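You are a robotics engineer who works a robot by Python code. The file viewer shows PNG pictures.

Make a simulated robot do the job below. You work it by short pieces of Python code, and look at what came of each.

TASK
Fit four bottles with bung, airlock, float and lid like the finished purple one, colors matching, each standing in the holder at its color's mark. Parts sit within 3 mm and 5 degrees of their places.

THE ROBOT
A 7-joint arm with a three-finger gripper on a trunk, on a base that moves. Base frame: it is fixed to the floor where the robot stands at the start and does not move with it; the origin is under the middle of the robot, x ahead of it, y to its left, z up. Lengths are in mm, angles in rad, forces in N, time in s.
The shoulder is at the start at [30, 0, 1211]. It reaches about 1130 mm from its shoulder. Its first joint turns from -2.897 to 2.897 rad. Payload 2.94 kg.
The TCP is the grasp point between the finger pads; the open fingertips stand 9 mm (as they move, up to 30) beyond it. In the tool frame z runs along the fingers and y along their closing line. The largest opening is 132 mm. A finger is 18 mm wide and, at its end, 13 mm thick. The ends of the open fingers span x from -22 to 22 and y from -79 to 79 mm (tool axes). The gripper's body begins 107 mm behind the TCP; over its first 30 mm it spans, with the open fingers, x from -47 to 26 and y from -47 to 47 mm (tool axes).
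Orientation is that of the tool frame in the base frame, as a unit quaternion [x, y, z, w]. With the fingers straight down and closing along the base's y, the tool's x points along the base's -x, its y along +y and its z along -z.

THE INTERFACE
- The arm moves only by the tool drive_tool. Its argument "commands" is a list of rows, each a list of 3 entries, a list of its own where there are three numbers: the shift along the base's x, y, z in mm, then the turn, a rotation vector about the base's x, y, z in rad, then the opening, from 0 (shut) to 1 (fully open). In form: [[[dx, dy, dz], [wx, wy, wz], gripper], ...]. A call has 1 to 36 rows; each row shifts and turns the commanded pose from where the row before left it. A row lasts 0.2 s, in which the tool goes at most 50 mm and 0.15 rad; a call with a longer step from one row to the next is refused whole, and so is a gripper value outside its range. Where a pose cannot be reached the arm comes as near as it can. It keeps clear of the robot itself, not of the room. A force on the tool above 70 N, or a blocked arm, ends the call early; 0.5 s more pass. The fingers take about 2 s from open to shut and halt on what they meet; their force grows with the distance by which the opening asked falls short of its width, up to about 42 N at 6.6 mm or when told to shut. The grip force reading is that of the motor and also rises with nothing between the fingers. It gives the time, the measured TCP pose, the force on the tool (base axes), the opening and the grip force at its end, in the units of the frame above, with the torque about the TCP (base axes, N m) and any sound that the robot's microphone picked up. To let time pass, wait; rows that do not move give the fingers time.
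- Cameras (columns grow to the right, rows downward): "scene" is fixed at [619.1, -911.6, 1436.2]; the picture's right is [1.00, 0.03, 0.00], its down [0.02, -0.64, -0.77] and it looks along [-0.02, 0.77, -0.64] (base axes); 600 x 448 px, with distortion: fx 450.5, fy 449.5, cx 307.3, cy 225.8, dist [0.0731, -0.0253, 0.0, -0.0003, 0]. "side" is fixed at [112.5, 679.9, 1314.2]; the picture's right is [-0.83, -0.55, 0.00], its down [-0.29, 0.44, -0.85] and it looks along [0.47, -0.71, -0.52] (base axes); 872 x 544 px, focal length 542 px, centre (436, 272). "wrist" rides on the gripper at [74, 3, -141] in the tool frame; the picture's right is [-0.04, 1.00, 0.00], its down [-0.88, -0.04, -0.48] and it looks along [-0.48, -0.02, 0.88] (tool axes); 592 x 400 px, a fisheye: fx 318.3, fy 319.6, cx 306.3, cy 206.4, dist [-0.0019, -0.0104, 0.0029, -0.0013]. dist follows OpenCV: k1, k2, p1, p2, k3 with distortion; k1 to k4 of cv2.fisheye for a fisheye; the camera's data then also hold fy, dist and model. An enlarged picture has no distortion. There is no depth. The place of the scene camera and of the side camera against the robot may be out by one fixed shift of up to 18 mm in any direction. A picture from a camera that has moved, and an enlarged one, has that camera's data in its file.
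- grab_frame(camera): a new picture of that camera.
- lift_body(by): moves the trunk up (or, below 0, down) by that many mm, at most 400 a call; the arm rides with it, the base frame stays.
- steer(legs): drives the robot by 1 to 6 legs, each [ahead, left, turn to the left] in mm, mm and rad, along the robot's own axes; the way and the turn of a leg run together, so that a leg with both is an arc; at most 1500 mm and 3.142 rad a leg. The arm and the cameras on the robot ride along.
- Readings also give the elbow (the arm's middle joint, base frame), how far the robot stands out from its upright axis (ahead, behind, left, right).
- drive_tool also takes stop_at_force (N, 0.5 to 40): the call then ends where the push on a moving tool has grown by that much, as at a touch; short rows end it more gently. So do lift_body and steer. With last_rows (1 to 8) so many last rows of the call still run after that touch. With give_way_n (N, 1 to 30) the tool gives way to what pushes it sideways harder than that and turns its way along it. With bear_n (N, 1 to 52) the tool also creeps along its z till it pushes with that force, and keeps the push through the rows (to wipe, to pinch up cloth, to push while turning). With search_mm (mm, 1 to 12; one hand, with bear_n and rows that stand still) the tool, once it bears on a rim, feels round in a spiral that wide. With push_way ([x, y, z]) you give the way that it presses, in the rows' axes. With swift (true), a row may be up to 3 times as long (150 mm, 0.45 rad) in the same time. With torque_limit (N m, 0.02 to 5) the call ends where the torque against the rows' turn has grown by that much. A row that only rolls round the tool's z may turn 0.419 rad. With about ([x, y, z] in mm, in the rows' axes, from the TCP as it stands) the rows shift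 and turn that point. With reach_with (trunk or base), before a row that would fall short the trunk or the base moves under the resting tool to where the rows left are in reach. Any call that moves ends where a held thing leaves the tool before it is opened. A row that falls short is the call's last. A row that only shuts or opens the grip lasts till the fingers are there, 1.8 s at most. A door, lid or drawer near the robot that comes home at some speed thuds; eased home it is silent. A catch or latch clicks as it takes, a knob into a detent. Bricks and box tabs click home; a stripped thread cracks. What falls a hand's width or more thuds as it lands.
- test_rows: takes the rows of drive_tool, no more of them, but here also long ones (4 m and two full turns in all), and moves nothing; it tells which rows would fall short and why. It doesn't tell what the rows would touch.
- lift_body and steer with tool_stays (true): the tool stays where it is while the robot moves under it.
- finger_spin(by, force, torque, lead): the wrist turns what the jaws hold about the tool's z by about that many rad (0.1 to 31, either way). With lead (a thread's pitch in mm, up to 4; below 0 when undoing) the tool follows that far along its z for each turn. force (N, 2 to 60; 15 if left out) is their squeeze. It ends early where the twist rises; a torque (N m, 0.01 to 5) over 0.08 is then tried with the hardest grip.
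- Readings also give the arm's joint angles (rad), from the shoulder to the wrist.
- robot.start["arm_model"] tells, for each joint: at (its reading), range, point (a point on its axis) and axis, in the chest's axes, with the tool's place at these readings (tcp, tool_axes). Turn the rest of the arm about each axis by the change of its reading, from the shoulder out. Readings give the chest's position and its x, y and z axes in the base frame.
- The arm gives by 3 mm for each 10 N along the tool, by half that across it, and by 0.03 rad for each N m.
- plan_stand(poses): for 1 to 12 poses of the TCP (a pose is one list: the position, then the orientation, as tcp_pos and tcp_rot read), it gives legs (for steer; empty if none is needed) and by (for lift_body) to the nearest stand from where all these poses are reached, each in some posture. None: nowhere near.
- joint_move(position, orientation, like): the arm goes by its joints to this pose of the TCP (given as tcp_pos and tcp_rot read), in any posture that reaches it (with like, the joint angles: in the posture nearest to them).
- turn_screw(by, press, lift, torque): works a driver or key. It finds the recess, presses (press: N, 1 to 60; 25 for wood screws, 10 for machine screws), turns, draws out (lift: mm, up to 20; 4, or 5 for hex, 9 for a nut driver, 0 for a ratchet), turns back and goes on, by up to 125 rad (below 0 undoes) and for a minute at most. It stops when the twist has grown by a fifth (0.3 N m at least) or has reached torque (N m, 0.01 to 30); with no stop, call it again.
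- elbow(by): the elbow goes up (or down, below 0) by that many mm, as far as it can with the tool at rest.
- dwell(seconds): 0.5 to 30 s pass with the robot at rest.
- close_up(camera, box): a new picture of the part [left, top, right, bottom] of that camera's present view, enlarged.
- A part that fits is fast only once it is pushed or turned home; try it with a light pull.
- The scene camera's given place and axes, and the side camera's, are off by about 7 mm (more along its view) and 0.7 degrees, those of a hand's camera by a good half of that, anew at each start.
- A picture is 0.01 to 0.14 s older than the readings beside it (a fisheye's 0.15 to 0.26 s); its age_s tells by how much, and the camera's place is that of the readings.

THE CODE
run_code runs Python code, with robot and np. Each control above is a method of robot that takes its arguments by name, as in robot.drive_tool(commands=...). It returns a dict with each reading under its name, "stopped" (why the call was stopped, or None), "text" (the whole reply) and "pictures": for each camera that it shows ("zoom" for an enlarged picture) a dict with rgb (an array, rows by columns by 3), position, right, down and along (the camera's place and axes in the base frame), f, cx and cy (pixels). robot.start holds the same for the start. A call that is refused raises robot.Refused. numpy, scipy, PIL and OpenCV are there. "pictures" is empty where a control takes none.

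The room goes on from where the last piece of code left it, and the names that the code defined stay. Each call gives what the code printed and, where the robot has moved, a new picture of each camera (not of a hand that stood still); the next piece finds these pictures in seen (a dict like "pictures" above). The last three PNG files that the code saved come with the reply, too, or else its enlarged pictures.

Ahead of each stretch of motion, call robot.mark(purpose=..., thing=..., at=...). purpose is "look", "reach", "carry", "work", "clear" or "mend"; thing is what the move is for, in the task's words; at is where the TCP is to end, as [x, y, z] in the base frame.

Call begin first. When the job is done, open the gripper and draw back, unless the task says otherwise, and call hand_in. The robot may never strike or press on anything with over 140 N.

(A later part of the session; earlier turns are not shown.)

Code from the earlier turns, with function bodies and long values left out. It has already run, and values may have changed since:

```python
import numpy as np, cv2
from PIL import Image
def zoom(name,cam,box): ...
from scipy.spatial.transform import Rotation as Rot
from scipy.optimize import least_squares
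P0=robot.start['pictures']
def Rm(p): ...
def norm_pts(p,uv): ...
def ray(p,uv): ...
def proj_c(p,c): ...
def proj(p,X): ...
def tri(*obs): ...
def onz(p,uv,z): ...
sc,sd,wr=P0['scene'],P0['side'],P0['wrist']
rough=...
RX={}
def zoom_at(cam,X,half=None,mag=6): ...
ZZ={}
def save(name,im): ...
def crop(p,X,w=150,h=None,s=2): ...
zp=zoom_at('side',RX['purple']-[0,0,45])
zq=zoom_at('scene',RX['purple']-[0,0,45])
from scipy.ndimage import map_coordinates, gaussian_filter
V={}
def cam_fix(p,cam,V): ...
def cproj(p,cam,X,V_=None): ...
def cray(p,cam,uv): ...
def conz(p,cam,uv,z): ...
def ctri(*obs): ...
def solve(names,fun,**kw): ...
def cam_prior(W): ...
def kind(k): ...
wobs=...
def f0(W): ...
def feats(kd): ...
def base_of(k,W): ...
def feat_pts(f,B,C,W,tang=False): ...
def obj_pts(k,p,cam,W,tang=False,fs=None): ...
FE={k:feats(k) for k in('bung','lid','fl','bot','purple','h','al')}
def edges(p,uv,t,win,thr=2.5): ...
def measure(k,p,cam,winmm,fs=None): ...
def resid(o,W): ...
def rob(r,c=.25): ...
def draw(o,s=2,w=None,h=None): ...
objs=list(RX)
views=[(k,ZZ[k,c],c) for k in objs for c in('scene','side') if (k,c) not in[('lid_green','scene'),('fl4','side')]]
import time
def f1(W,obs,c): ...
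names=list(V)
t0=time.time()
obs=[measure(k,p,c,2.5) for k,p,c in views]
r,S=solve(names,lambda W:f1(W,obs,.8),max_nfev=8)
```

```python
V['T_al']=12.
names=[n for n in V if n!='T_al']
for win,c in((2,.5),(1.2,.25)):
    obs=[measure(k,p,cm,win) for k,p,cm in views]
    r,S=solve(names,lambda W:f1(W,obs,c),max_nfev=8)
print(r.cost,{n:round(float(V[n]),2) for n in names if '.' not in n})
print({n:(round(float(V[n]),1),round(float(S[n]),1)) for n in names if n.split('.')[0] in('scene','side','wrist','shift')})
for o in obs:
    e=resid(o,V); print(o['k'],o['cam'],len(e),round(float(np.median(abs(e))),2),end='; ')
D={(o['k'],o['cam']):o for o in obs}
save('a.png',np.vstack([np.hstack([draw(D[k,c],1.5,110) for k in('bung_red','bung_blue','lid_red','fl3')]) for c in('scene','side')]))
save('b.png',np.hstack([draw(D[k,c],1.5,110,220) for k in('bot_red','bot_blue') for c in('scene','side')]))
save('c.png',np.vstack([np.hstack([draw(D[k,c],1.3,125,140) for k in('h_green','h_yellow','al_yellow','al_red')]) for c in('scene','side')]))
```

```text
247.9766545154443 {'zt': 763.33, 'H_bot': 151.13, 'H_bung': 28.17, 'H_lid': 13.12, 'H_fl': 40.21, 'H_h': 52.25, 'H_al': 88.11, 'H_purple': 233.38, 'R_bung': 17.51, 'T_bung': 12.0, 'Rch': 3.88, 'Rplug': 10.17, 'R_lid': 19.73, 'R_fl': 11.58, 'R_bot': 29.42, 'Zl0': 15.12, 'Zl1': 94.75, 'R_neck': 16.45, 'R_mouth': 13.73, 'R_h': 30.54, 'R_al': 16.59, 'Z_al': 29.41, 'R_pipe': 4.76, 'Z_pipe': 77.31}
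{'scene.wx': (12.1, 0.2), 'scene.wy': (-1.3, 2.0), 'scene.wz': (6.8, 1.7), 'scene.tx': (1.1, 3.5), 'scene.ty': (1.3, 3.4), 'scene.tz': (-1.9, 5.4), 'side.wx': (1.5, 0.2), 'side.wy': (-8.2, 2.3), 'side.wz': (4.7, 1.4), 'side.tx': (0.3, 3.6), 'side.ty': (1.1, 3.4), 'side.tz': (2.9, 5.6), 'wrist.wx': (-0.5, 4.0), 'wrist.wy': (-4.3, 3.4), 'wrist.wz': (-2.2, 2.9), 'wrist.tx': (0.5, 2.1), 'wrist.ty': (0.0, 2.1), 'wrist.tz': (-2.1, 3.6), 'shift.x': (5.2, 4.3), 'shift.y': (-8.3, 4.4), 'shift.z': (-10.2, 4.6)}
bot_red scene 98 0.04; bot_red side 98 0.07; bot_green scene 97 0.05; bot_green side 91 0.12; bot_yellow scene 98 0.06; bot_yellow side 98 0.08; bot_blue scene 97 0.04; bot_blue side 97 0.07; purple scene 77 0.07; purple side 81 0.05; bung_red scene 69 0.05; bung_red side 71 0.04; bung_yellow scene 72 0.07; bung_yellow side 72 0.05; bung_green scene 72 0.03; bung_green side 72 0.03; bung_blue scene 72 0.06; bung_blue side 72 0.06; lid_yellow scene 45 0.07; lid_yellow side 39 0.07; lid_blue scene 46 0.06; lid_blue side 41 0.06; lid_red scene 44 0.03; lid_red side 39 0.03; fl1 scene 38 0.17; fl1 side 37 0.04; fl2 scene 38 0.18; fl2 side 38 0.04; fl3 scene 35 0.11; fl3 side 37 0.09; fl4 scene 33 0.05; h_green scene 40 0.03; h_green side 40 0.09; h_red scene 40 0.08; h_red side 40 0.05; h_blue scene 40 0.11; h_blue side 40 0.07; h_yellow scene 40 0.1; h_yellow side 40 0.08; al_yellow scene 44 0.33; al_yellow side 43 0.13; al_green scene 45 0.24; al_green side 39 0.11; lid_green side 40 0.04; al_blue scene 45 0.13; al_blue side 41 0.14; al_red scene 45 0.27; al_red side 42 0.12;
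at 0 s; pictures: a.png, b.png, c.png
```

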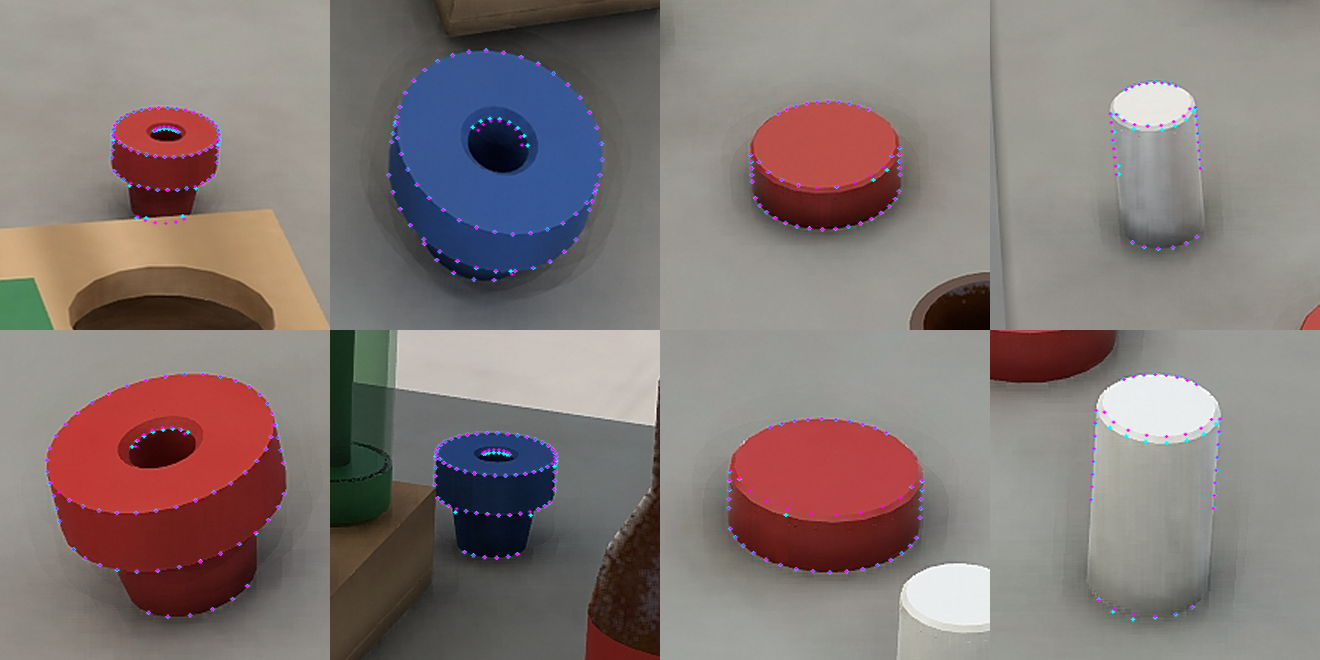

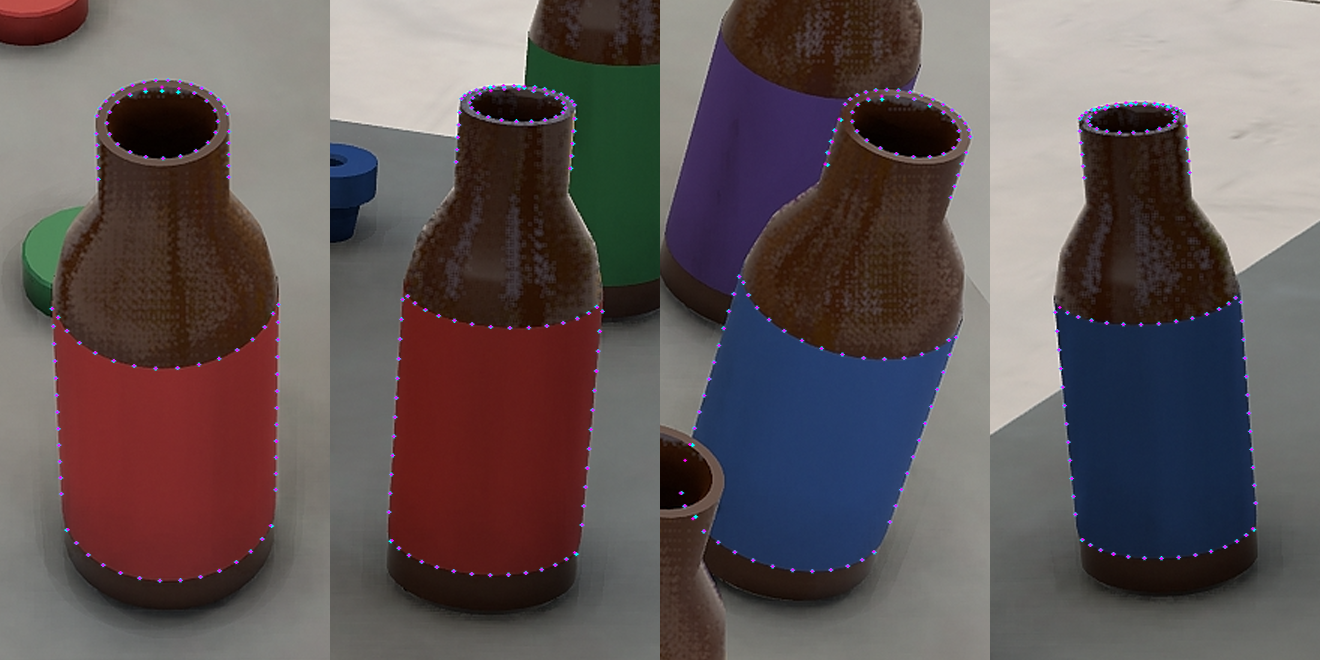

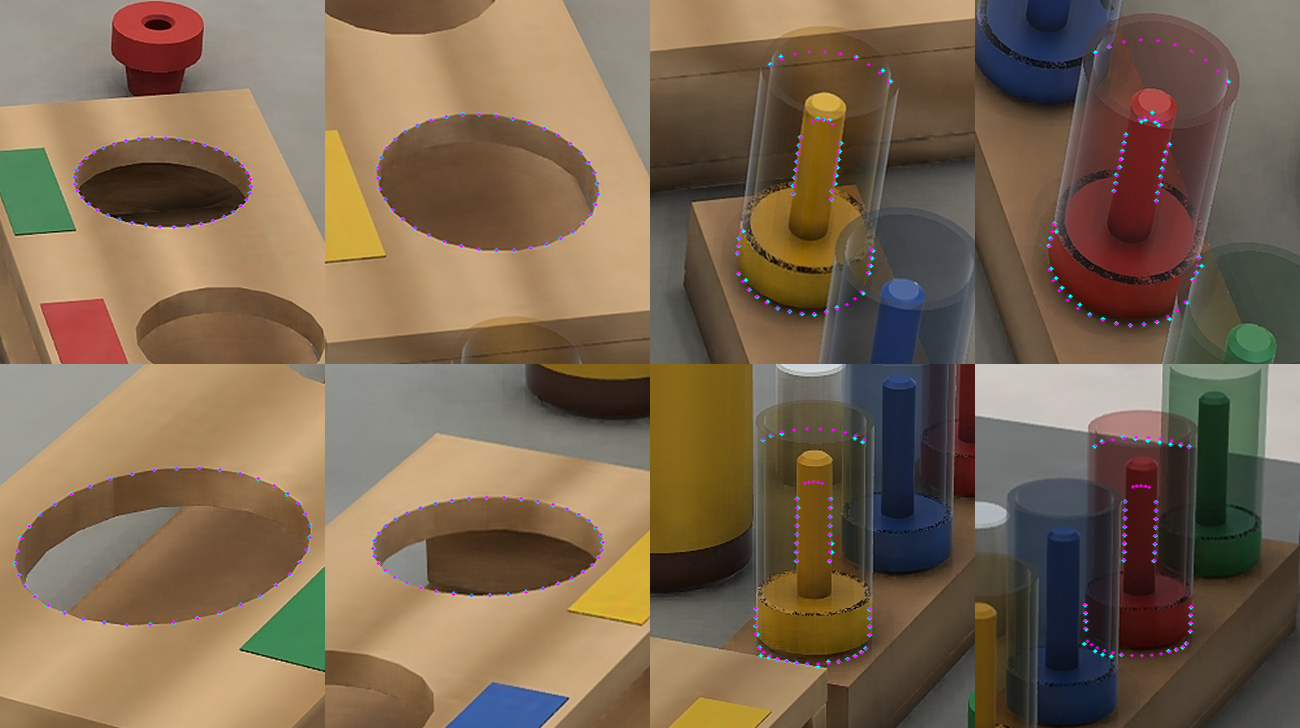

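```python
V.update(Z_al=32.,Z_pipe=87.,H_al=97.,Rch=4.)
for win,c in((2,.5),(1.0,.25)):
    obs=[measure(k,p,cm,win) for k,p,cm in views]
    r,S=solve(names,lambda W:f1(W,obs,c),max_nfev=8)
print(r.cost,{n:round(float(V[n]),2) for n in names if '.' not in n})
D={(o['k'],o['cam']):o for o in obs}
for k in objs: print(k,base_of(k,V))
save('c.png',np.vstack([np.hstack([draw(D[k,c],1.3,125,160) for k in('al_green','al_blue','al_yellow','al_red')]) for c in('scene','side')]))
# purple stack: overlay candidate circles
def circ_overlay(p,cam,B,circs,s=2.5,w=120,h=170,zc=0):
    c=cproj(p,cam,B+[0,0,zc])[0]; M=np.array([[s,0,s*(w-c[0])],[0,s,s*(h-c[1])]],float)
    im=cv2.warpAffine(p['rgb'],M,(int(2*w*s),int(2*h*s)),flags=cv2.INTER_CUBIC)
    a=np.radians(np.arange(0,360,7.5))
    for r_,z in circs:
        for u in cproj(p,cam,B+np.c_[r_*np.cos(a),r_*np.sin(a),z+0*a]):
            u=M@np.r_[u,1]; cv2.circle(im,(int(u[0]*16),int(u[1]*16)),18,(0,255,0),-1,cv2.LINE_AA,4)
    return im
def height_near(p,cam,B,r_,uv):
    o,d=cray(p,cam,uv); dd=d[:2]; oo=o[:2]-B[:2]
    t=np.roots([dd@dd,2*oo@dd,oo@oo-r_*r_]).real.min(); return (o+t*d)[2]-B[2]
p=ZZ['ptop','side']; c=proj(p,RX['purple']-[0,0,45])[0]; B=base_of('purple',V)
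for nm,r_,u in(('bung bottom',17.5,(320,702)),('bung top',17.5,(315,616)),('al bottom',16.6,(313,601)),('al base top',16.6,(305,516)),('float bottom',11.5,(295,467)),('lid bottom',19.7,(260,214))):
    print(nm,height_near(p,'side',B,r_,c+np.array(u)/2.5-[120,170]))
```

```text
189.76326765793837 {'zt': 763.3, 'H_bot': 151.14, 'H_bung': 28.18, 'H_lid': 13.13, 'H_fl': 40.25, 'H_h': 52.26, 'H_al': 96.74, 'H_purple': 233.4, 'R_bung': 17.51, 'T_bung': 12.0, 'Rch': 3.76, 'Rplug': 10.16, 'R_lid': 19.73, 'R_fl': 11.58, 'R_bot': 29.41, 'Zl0': 15.12, 'Zl1': 94.76, 'R_neck': 16.45, 'R_mouth': 13.73, 'R_h': 30.54, 'R_al': 16.69, 'Z_al': 32.05, 'R_pipe': 4.82, 'Z_pipe': 86.72}
bot_red [ 585.1 -313.9  763.3]
bot_green [ 656.5 -537.2  763.3]
bot_yellow [ 851.9 -351.5  763.3]
bot_blue [ 947.7 -212.5  763.3]
purple [968.9 -91.9 763.3]
bung_red [694.3 314.3 763.3]
bung_yellow [478.  121.9 763.3]
bung_green [ 668.7 -274.5  763.3]
bung_blue [ 763.8 -535.   763.3]
lid_yellow [543.6 310.4 763.3]
lid_blue [464.3 258.4 763.3]
lid_red [525.5 -77.4 763.3]
fl1 [403.6 392.3 763.3]
fl2 [522.4 416.4 763.3]
fl3 [460.6 -13.5 763.3]
fl4 [ 852.3 -438.   763.3]
h_green [690.2 150.3 763.3]
h_red [709.4  51.4 763.3]
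h_blue [728.6 -47.5 763.3]
h_yellow [ 747.8 -146.5  763.3]
al_yellow [ 741.7 -273.2  763.3]
al_green [ 779.1 -466.2  763.3]
lid_green [ 555.1 -209.4  763.3]
al_blue [ 754.1 -337.5  763.3]
al_red [ 766.6 -401.8  763.3]
bung bottom 151.23986100085426
bung top 163.50467756177954
al bottom 165.3419023108978
al base top 177.3384665148776
float bottom 182.64354467067642
lid bottom 219.9367651595569
at 0 s; pictures: c.png
```

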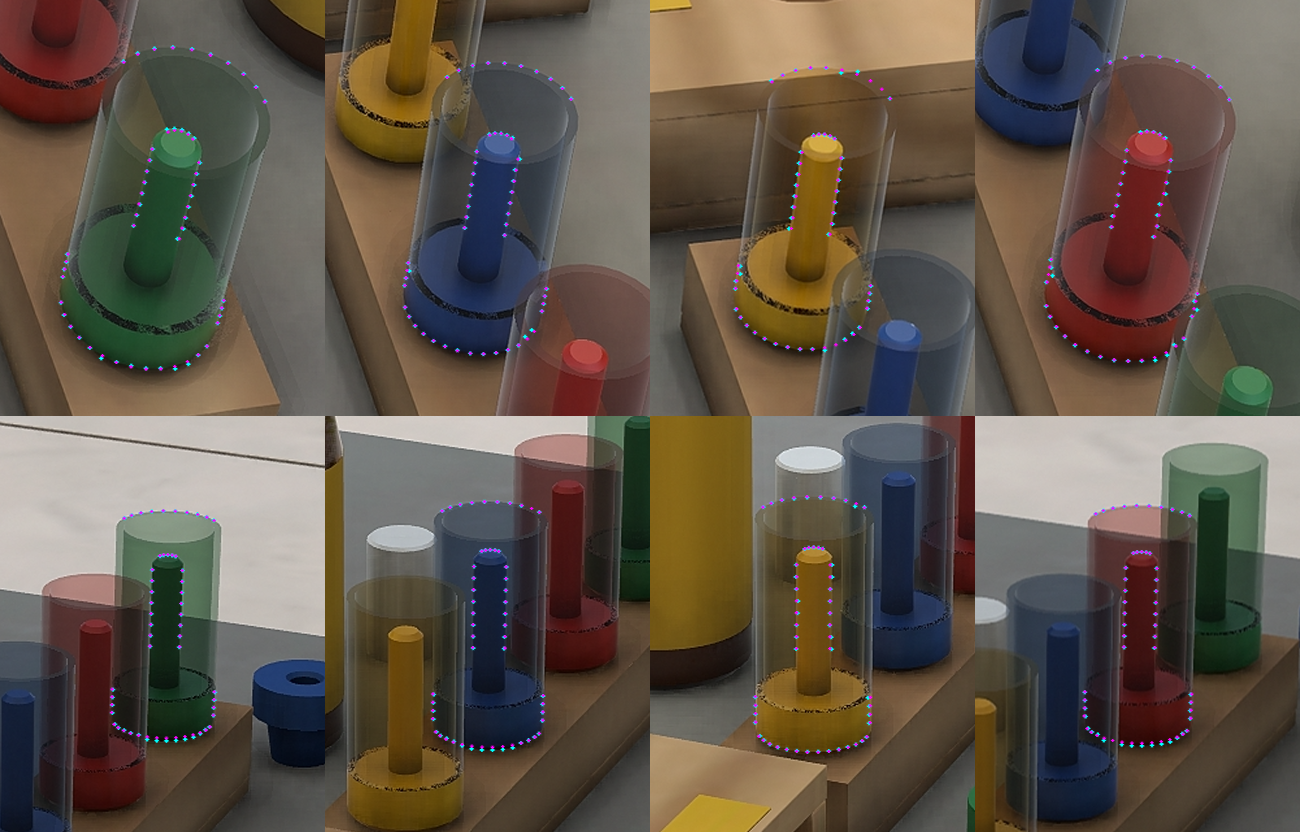

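```python
def zoom_c(cam,X,mag=6):
    p=P0[cam]; uv=cproj(p,cam,X)[0]; H,W=p['rgb'].shape[:2]; w,h=W/mag/2,H/mag/2
    box=[uv[0]-w,uv[1]-h,uv[0]+w,uv[1]+h]
    dx=max(0,-box[0])-max(0,box[2]-W); dy=max(0,-box[1])-max(0,box[3]-H)
    box=[float(round(box[0]+dx)),float(round(box[1]+dy)),float(round(box[2]+dx)),float(round(box[3]+dy))]
    return robot.close_up(camera=cam,box=box)['pictures']['zoom']
T0=np.array(robot.start['tcp_pos']); 
RWT=np.array([[-0.88,-0.04,-0.48]]) # unused
R0=Rot.from_quat(robot.start['tcp_rot']).as_matrix()
def tool_pts(op,ext):
    h=op/2
    return np.array([[x,h,ext] for x in(-22,-4,4,22)]+[[x,h+13,ext] for x in(-22,-4,4,22)]+[[x,-h,ext] for x in(-9,9)]+[[x,-h-13,ext] for x in(-9,9)],float)
def overlay(p,cam,X,Xc,w=150,h=None,s=3,col=(0,255,0)):
    h=h or w; c=cproj(p,cam,Xc)[0]; M=np.array([[s,0,s*(w-c[0])],[0,s,s*(h-c[1])]],float)
    im=cv2.warpAffine(p['rgb'],M,(int(2*w*s),int(2*h*s)),flags=cv2.INTER_CUBIC)
    if X is not None:
      for u in cproj(p,cam,X):
        u=M@np.r_[u,1]; cv2.circle(im,(int(u[0]*16),int(u[1]*16)),30,col,-1,cv2.LINE_AA,4)
    return im
X=T0+tool_pts(131.9,9)@R0.T
H0={}
H0['sc2']=zoom_c('scene',T0+[0,66,10]); H0['sc1']=zoom_c('scene',T0+[0,-66,10]); H0['sd']=zoom_c('side',T0+[0,0,10])
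save('a.png',np.hstack([overlay(H0['sc2'],'scene',X,T0+[0,66,10],s=2.4),overlay(H0['sc1'],'scene',X,T0+[0,-66,10],s=2.4)]))
save('b.png',overlay(H0['sd'],'side',X,T0+[0,0,10],170,150,s=3))
for u in((228,100),(237,290),(247,440)): print('edge',conz(sc,'scene',u,V['zt']))
for u in((577,177),(500,342),(408,540)): print('edge',conz(sd,'side',u,V['zt']))
for u in((380,147),(0,395),(160,290)): print('far edge',conz(sd,'side',u,V['zt']))
print('leg',conz(sd,'side',(520,399),0), conz(wr,'wrist',(257,147),0),conz(wr,'wrist',(513,98),0))
```

```text
edge [318.3 489.4 763.3]
edge [ 474.1 -342.8  763.3]
edge [ 532.8 -624.7  763.3]
edge [ 545.1 -679.1  763.3]
edge [395.1  54.2 763.3]
edge [323.9 400.9 763.3]
far edge [1127.1 -574.4  763.3]
far edge [913.4 537.8 763.3]
far edge [968.1 260.6 763.3]
leg [ 593.8 -588.9    0. ] [ 605.8 -598.3    0. ] [389.7 514.4   0. ]
at 0 s; pictures: a.png, b.png
```

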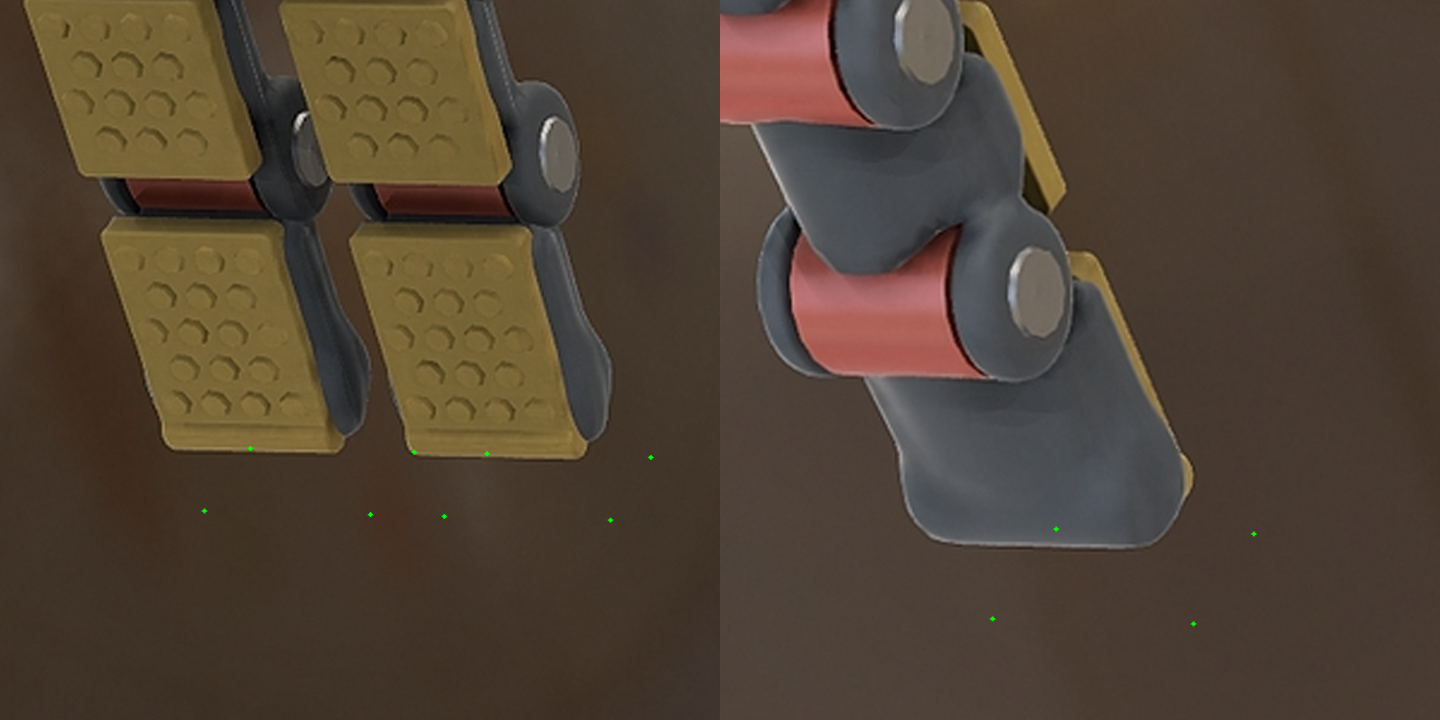

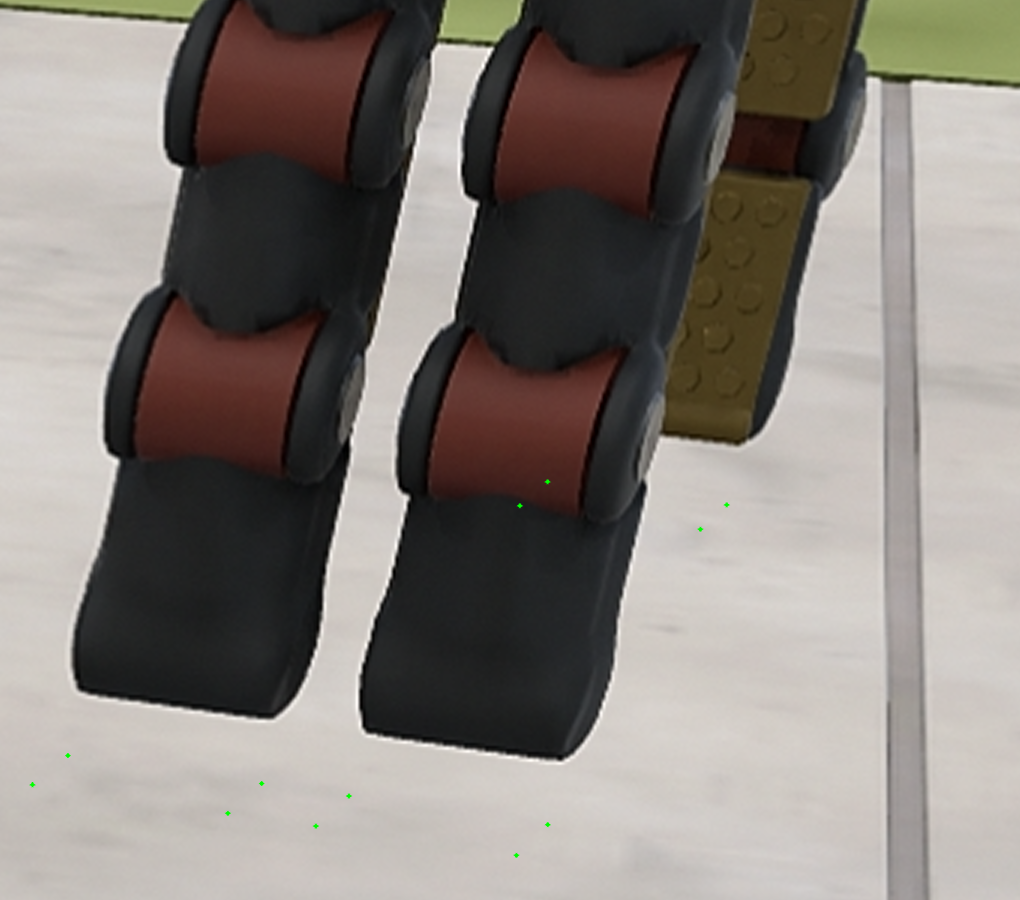

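```python
def zoom_w(pw,X,half=40):
    uv=cproj(pw,'wrist',X)[0]; H,W=pw['rgb'].shape[:2]
    box=[max(0,uv[0]-half),max(0,uv[1]-half),min(W,uv[0]+half),min(H,uv[1]+half)]
    z=robot.close_up(camera='wrist',box=[float(round(b)) for b in box])['pictures']['zoom']
    return z
H0['w2']=zoom_w(wr,T0+[0,66,10],60); H0['w1']=zoom_w(wr,T0+[0,-66,10],60)
for k in('w1','w2'): print({a:b for a,b in H0[k].items() if a not in('rgb','_R')},H0[k]['rgb'].shape)
save('a.png',np.hstack([overlay(H0['w1'],'wrist',X,T0+[0,-66,10],w=240,s=1.5),overlay(H0['w2'],'wrist',X,T0+[0,66,10],w=240,s=1.5)]))
WO={}
for k in('bot_red','bot_green','lid_green','bung_yellow','h_yellow','al_green','al_red','al_blue','al_yellow','bung_red'):
    WO[k]=zoom_w(wr,base_of(k,V)+[0,0,V['H_'+kind(k)]*.6],50 if k.startswith('bot') else 30)
wobs_e=[measure(k,p,'wrist',3) for k,p in WO.items()]
save('b.png',np.vstack([np.hstack([draw(o,.6,240) for o in wobs_e[i:i+5]]) for i in(0,5)]))
```

```text
{'position': array([ 230.2, -391. , 1210.7]), 'right': array([0., 1., 0.]), 'down': array([ 0.9, -0. ,  0.5]), 'along': array([ 0.5, -0. , -0.9]), 'f': 1248.9, 'cx': 880.3, 'cy': 260.4, 'age_s': 0.209} (592, 592, 3)
{'position': array([ 230.2, -391. , 1210.7]), 'right': array([0., 1., 0.]), 'down': array([ 0.9, -0. ,  0.5]), 'along': array([ 0.5, -0. , -0.9]), 'f': 1276.6, 'cx': -271.6, 'cy': 307.2, 'age_s': 0.209} (592, 592, 3)
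at 0 s; pictures: a.png, b.png
```

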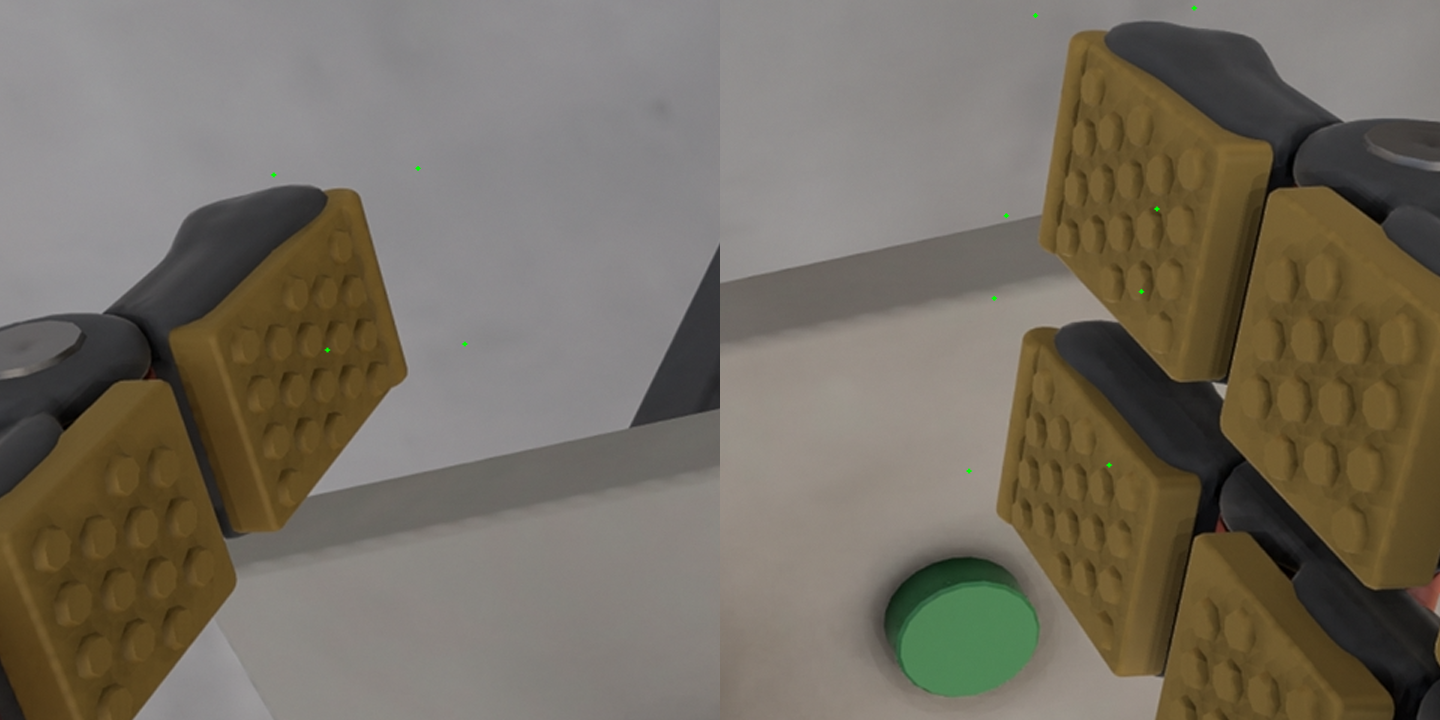

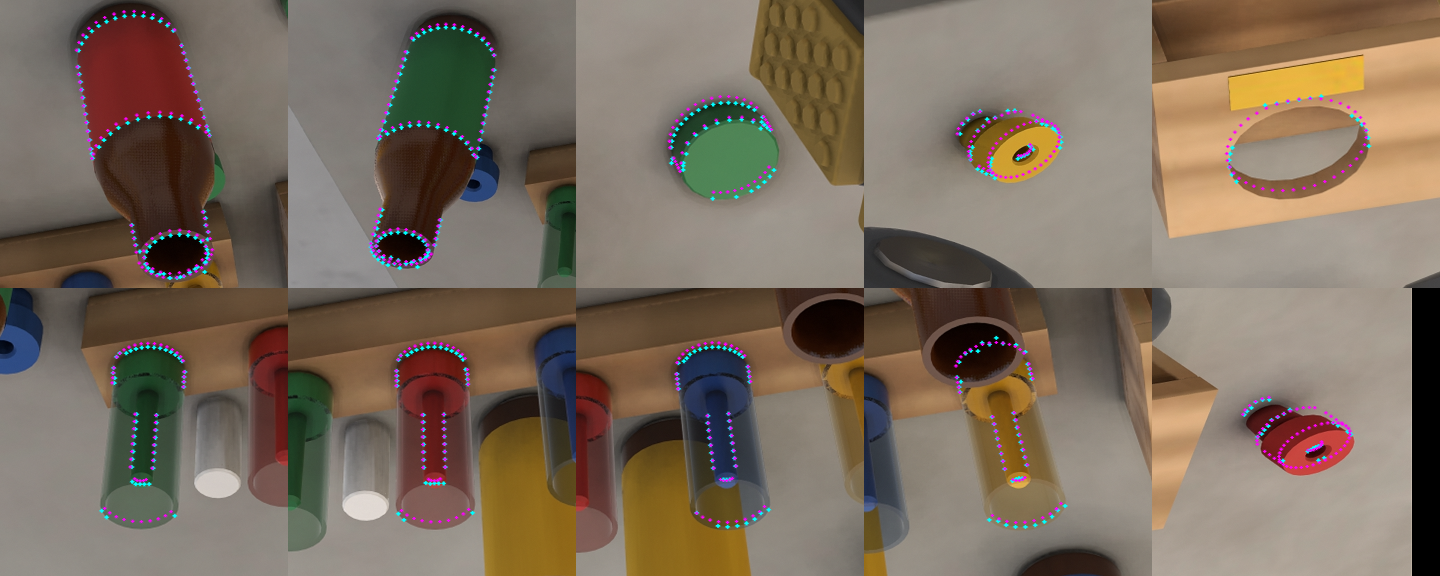

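```python
def rect(p,cam,T,R,y,x0=-35,x1=35,z0=-45,z1=25,s=10,grid=True):
    xs=np.arange(x0,x1,1/s); zs=np.arange(z0,z1,1/s); XX,ZZ_=np.meshgrid(xs,zs)
    P=T+np.c_[XX.ravel(),np.full(XX.size,y),ZZ_.ravel()]@R.T
    uv=cproj(p,cam,P).reshape(*XX.shape,2).astype(np.float32)
    im=cv2.remap(p['rgb'],uv[...,0],uv[...,1],cv2.INTER_CUBIC)
    im=np.clip(im.astype(float)*1.5,0,255).astype(np.uint8)
    if grid:
        for x in range(int(np.ceil(x0/10)*10),int(x1),10):
            for z in range(int(np.ceil(z0/10)*10),int(z1),10):
                cv2.drawMarker(im,(int((x-x0)*s),int((z-z0)*s)),(255,0,0) if x==0 and z==0 else (0,255,0),cv2.MARKER_CROSS,7)
    return im
save('a.png',np.hstack([rect(H0['sc2'],'scene',T0,R0,66),rect(H0['w2'],'wrist',T0,R0,66)]))
save('b.png',np.hstack([rect(H0['sd'],'side',T0,R0,-66),rect(H0['w1'],'wrist',T0,R0,-66)]))
```

```text
at 0 s; pictures: a.png, b.png
```

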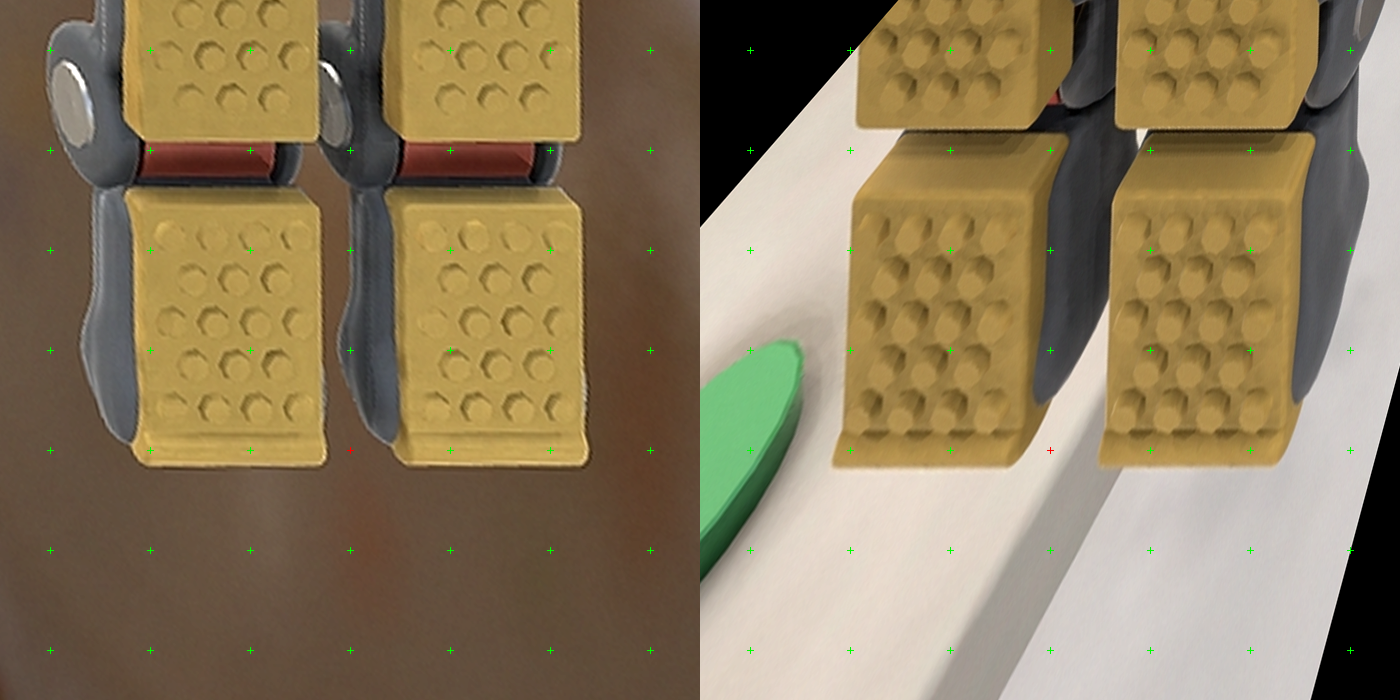

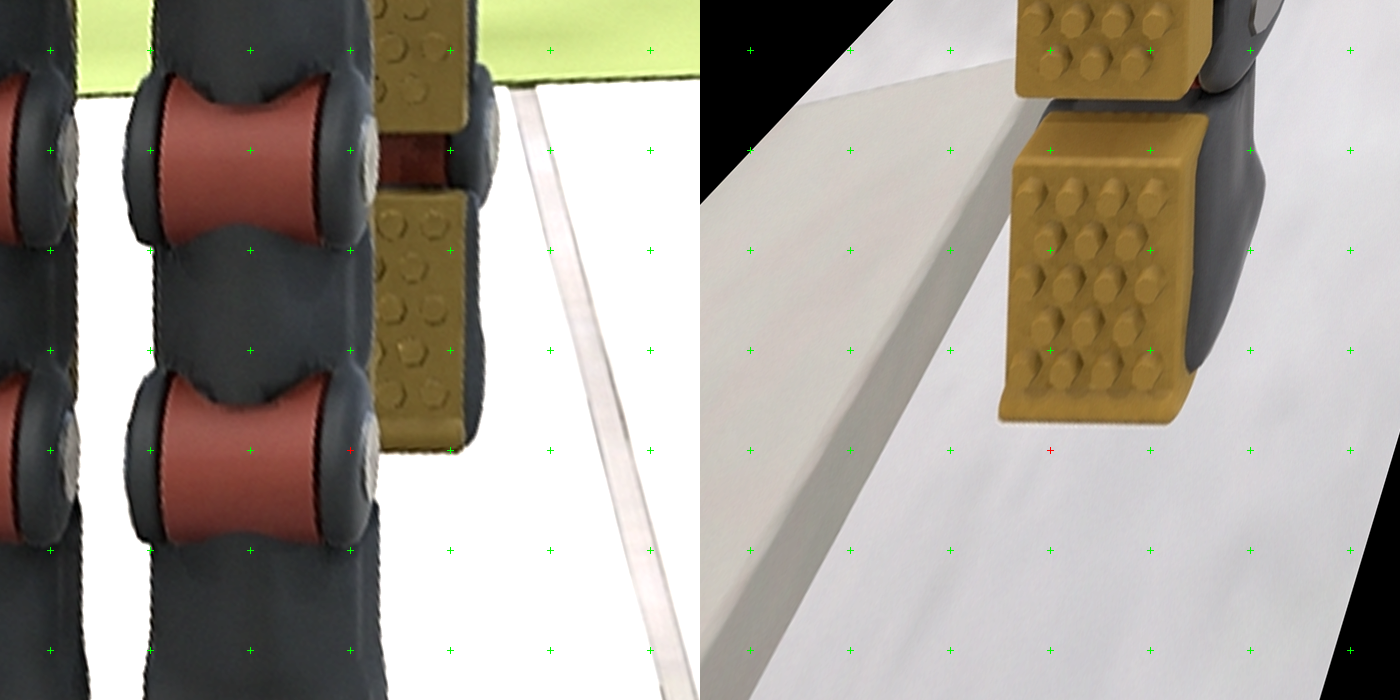

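```python
studs=[]
def add_st(p,cam,y,xc,lst,off=0):
    for (i,j,u,v) in lst:
        P=T0+R0@np.array([(u-off)/10-35,y,v/10-45]); studs.append((p,cam,np.sign(y),xc,i,j,cproj(p,cam,P)[0],p['f']/np.linalg.norm(P-p['position'])))
def row(j,pts): 
    n=len(pts); return [(k-(n-1)/2,j,u,v) for k,(u,v) in enumerate(pts)]
add_st(H0['sc2'],'scene',66,-1,row(0,[(169,236),(212,236),(254,236),(297,236)])+row(2,[(172,322),(214,322),(257,322),(299,322)])+row(4,[(174,408),(217,408),(259,408),(301,408)]))
add_st(H0['sc2'],'scene',66,1,row(0,[(431,236),(473,236),(515,236),(557,236)])+row(2,[(433,322),(476,322),(518,322),(560,322)])+row(4,[(436,408),(478,408),(520,408),(562,408)]))
add_st(H0['w2'],'wrist',66,-1,row(1,[(891,279),(934,279),(977,279)])+row(3,[(886,371),(929,371),(971,371)]),700)
add_st(H0['w2'],'wrist',66,1,row(1,[(1153,279),(1195,279),(1238,279)])+row(3,[(1149,372),(1191,372),(1233,372)]),700)
add_st(H0['w1'],'wrist',-66,0,row(1,[(1049,241),(1090,242),(1130,242)])+row(2,[(1025,285),(1066,285),(1107,286),(1149,286)])+row(3,[(1045,329),(1087,329),(1128,329)]),700)
add_st(H0['sd'],'side',-66,0,[(.5,0,391,223),(1.5,0,433,224),(1,1,411,267),(.5,2,390,309),(1.5,2,432,309),(1,3,410,352),(.5,4,390,394),(1.5,4,432,394)])
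V.update(px=4.24,pz=4.3,hh=66.,tilt=0.,xc=13.1,ext0=1.5)
for a in('tx','ty','tz','wx','wy','wz'): V['tool0.'+a]=0.
def f_st(W):
    o=[]
    for p,cam,sg,xc,i,j,uv,s in studs:
        d=(4-j)*W['pz']
        P=np.array([xc*W['xc']+i*W['px'],sg*(W['hh']+d*W['tilt']*.01),W['ext0']-5.7-d])
        o+=list((cproj(p,cam,T0+R0@P,W)[0]-uv)/s/.25)
    return np.array(o)
def f2(W,obs,c):
    return np.r_[np.concatenate([rob(resid(b,W),c)*.7 for b in obs]),f_st(W),cam_prior(W),(W['ext0']-9)/4,(W['hh']-66)/1.5]
names=[n for n in V if n!='T_al' and not n.startswith('tool0')]
WO.pop('al_yellow')
for win,c in((5,2),(2,.6),(1,.25)):
    wob=[measure(k,p,'wrist',win) for k,p in WO.items()]
    r,S=solve(names,lambda W:np.r_[np.concatenate([rob(resid(b,W),c)*.7 for b in wob]),f2(W,obs,.25)],max_nfev=7)
print(r.cost,{n:round(float(V[n]),2) for n in names if '.' not in n})
print({n:(round(float(V[n]),1),round(float(S[n]),1)) for n in names if n.split('.')[0] in('scene','side','wrist','shift')})
print(np.round(f_st(V)*.25,1))
for o in wob:
    e=resid(o,V); print(o['k'],o['cam'],len(e),round(float(np.median(abs(e))),2),end='; ')
save('b.png',np.vstack([np.hstack([draw(o,.6,240) for o in wob[i:i+5]]) for i in(0,4)]))
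```

```text
241.44659740218796 {'zt': 758.77, 'H_bot': 151.23, 'H_bung': 28.19, 'H_lid': 13.14, 'H_fl': 40.27, 'H_h': 52.29, 'H_al': 96.83, 'H_purple': 233.52, 'R_bung': 17.51, 'T_bung': 12.01, 'Rch': 3.72, 'Rplug': 10.14, 'R_lid': 19.74, 'R_fl': 11.58, 'R_bot': 29.42, 'Zl0': 15.13, 'Zl1': 94.81, 'R_neck': 16.46, 'R_mouth': 13.73, 'R_h': 30.55, 'R_al': 16.66, 'Z_al': 31.99, 'R_pipe': 4.77, 'Z_pipe': 86.79, 'px': 4.23, 'pz': 4.19, 'hh': 66.68, 'tilt': 4.77, 'xc': 13.05, 'ext0': 5.16}
{'scene.wx': (12.2, 0.1), 'scene.wy': (-0.5, 0.5), 'scene.wz': (7.4, 0.4), 'scene.tx': (2.0, 2.9), 'scene.ty': (1.3, 3.3), 'scene.tz': (-1.8, 5.2), 'side.wx': (1.3, 0.1), 'side.wy': (-7.3, 0.5), 'side.wz': (5.0, 0.3), 'side.tx': (0.8, 2.9), 'side.ty': (2.0, 3.3), 'side.tz': (2.5, 5.4), 'wrist.wx': (-7.1, 0.2), 'wrist.wy': (-3.8, 0.4), 'wrist.wz': (0.8, 0.6), 'wrist.tx': (1.8, 0.1), 'wrist.ty': (0.5, 1.2), 'wrist.tz': (1.7, 2.2), 'shift.x': (6.3, 3.0), 'shift.y': (-6.7, 3.6), 'shift.z': (-14.2, 3.7)}
[-0.1 -0.  -0.1 -0.  -0.1 -0.  -0.  -0.  -0.   0.  -0.1  0.   0.   0.  -0.   0.  -0.   0.   0.   0.   0.   0.  -0.   0.  -0.  -0.  -0.1 -0.  -0.1 -0.  -0.1
 -0.  -0.   0.   0.   0.  -0.   0.  -0.  -0.   0.1  0.   0.   0.  -0.   0.  -0.1  0.   0.1  0.   0.1  0.1  0.   0.1  0.   0.1  0.   0.1  0.   0.1  0.   0.1
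  0.   0.   0.   0.1  0.1  0.2  0.1  0.1  0.1  0.  -0.  -0.  -0.1  0.  -0.1 -0.1 -0.1 -0.1 -0.  -0.1 -0.1 -0.1 -0.  -0.   0.   0.   0.1  0.1  0.1  0.1 -0.1
  0.3 -0.1  0.1  0.   0.1 -0.   0.1 -0.   0.1  0.1 -0.  -0.1 -0.  -0.1 -0. ]
bot_red wrist 97 0.06; bot_green wrist 97 0.05; lid_green wrist 46 0.07; bung_yellow wrist 71 0.07; h_yellow wrist 40 0.04; al_green wrist 53 0.1; al_red wrist 53 0.08; al_blue wrist 53 0.13; bung_red wrist 69 0.06;
at 0 s; pictures: b.png
```

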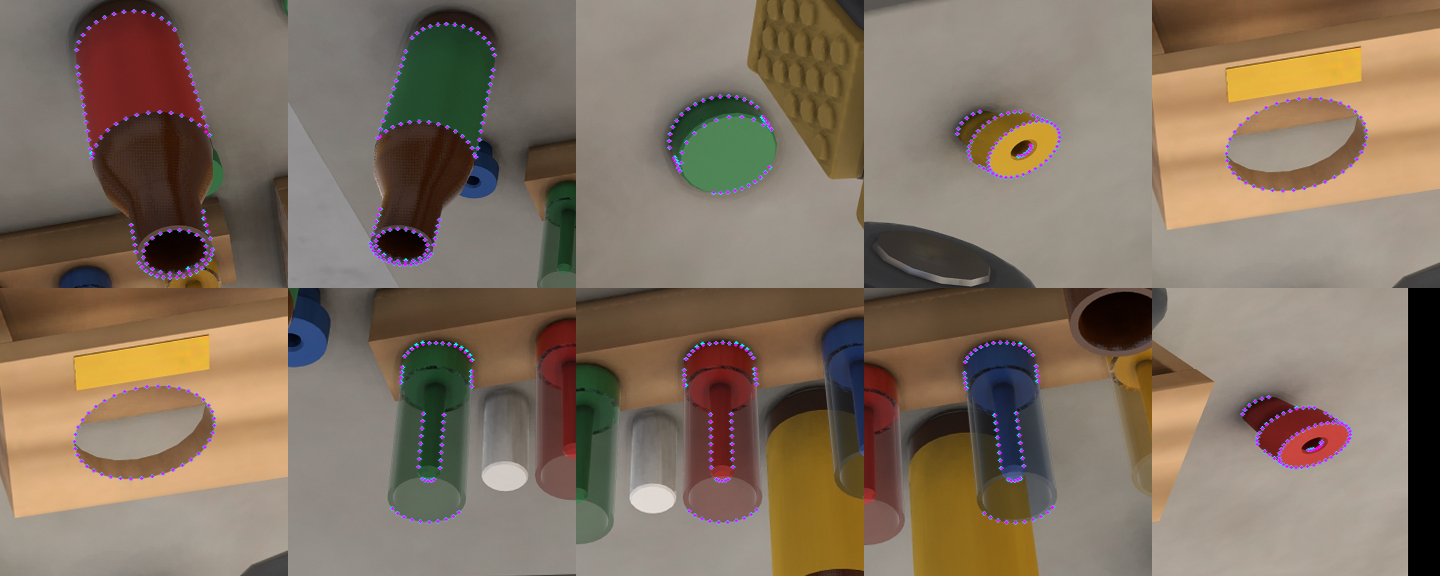

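```python
for k in objs: print(k,base_of(k,V))
qd=[0,1,0,0]
def pose(k,h): return [list(map(float,base_of(k,V)+[0,0,h])),qd]
ps=[pose('bot_blue',160),pose('bot_blue',260),pose('fl4',50),pose('bung_blue',45),pose('fl1',50),pose('fl2',50),pose('fl3',50),pose('bung_red',45),pose('lid_red',30),pose('h_green',320),pose('h_yellow',320)]
try:
    r=robot.plan_stand(poses=ps); print(r['text'])
except robot.Refused as e:
    print(e); r=robot.plan_stand(poses=[a+b for a,b in ps]); print(r['text'])
off=np.array([110,-120,0])
for a,b in ps:
    d=np.array(a)-off-T0
    r=robot.test_rows(commands=[[[float(d[0]),float(d[1]),0],[0,0,0],.45],[[0,0,float(d[2])],[0,0,0],.45]])
    print(np.array(a),r['text'])
```

```text
bot_red [ 586.6 -311.9  758.8]
bot_green [ 658.1 -535.2  758.8]
bot_yellow [ 853.5 -349.3  758.8]
bot_blue [ 949.2 -210.2  758.8]
purple [970.3 -89.5 758.8]
bung_red [695.1 316.6 758.8]
bung_yellow [478.9 124.1 758.8]
bung_green [ 670.1 -272.4  758.8]
bung_blue [ 765.5 -533.   758.8]
lid_yellow [544.4 312.6 758.8]
lid_blue [465.1 260.5 758.8]
lid_red [526.7 -75.3 758.8]
fl1 [404.3 394.4 758.8]
fl2 [523.  418.6 758.8]
fl3 [461.6 -11.4 758.8]
fl4 [ 853.9 -435.8  758.8]
h_green [691.2 152.6 758.8]
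h_red [710.5  53.7 758.8]
h_blue [729.8 -45.2 758.8]
h_yellow [ 749.1 -144.2  758.8]
al_yellow [ 743.2 -271.   758.8]
al_green [ 780.7 -464.   758.8]
lid_green [ 556.4 -207.4  758.8]
al_blue [ 755.6 -335.5  758.8]
al_red [ 768.2 -399.7  758.8]
a pose must be a list of 7 entries
legs: [[225.0, -150.0, 0.0]]
by: 0.0
[ 949.2 -210.2  918.8] every row is in reach
[ 949.2 -210.2 1018.8] every row is in reach
[ 853.9 -435.8  808.8] every row is in reach
[ 765.5 -533.   803.8] every row is in reach
[404.3 394.4 808.8] every row is in reach
[523.  418.6 808.8] every row is in reach
[461.6 -11.4 808.8] every row is in reach
[695.1 316.6 803.8] every row is in reach
[526.7 -75.3 788.8] every row is in reach
[ 691.2  152.6 1078.8] every row is in reach
[ 749.1 -144.2 1078.8] every row is in reach
at 0 s; pictures: scene, wrist, side
```

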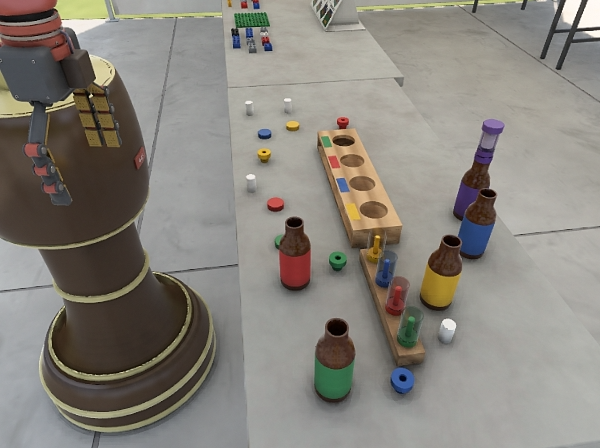

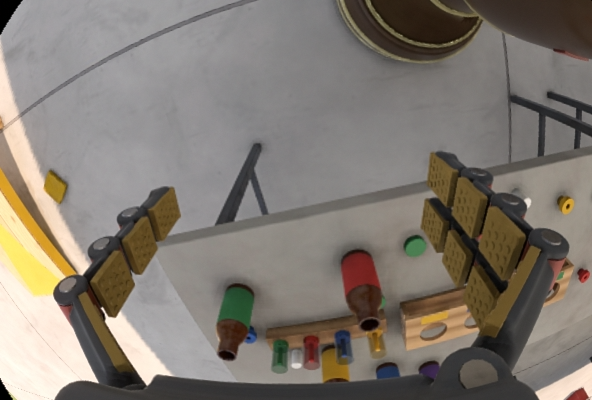

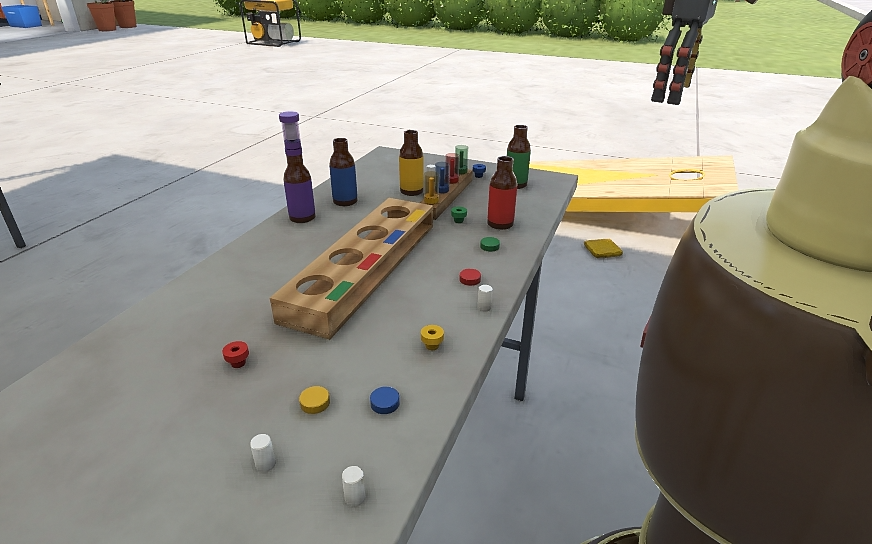

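```python
for u in((150,185),(146,140),(127,85),(215,345)):
    o,d=cray(sc,'scene',u); t=-(o[:2]@d[:2])/(d[:2]@d[:2]); P=o+t*d; print(u,P,np.hypot(*P[:2]))
for u in((637,420),(645,330),(690,215)):
    o,d=cray(sd,'side',u); t=-(o[:2]@d[:2])/(d[:2]@d[:2]); P=o+t*d; print(u,P,np.hypot(*P[:2]))
for ex in(15,30,45):
    d=base_of('bot_blue',V)+[ex,0,200]-off-T0
    r=robot.test_rows(commands=[[[float(d[0]),float(d[1]),0],[0,0,0],.45],[[0,0,float(d[2])],[0,0,0],.45]]); print(ex,r['text'])
for ex in(-20,-40,-60):
    d=base_of('fl3',V)+[ex,0,50]-off-T0
    r=robot.test_rows(commands=[[[float(d[0]),float(d[1]),0],[0,0,0],.45],[[0,0,float(d[2])],[0,0,0],.45]]); print(ex,r['text'])
```

```text
(150, 185) [169.1  77.7 701. ] 186.12618190897334
(146, 140) [188.4  82.5 837.2] 205.6670486827103
(127, 85) [179.4  80.3 981. ] 196.57294135624795
(215, 345) [247.7  92.8 -57. ] 264.5630879560185
(637, 420) [178.4  16.2 679.3] 179.0987027124046
(645, 330) [198.8  24.6 846.8] 200.3637471241972
(690, 215) [ 183.9   18.3 1020.4] 184.81189648892678
15 every row is in reach
30 every row is in reach
45 every row is in reach
-20 every row is in reach
-40 every row is in reach
-60 every row is in reach
at 0 s; pictures: scene, wrist, side
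```

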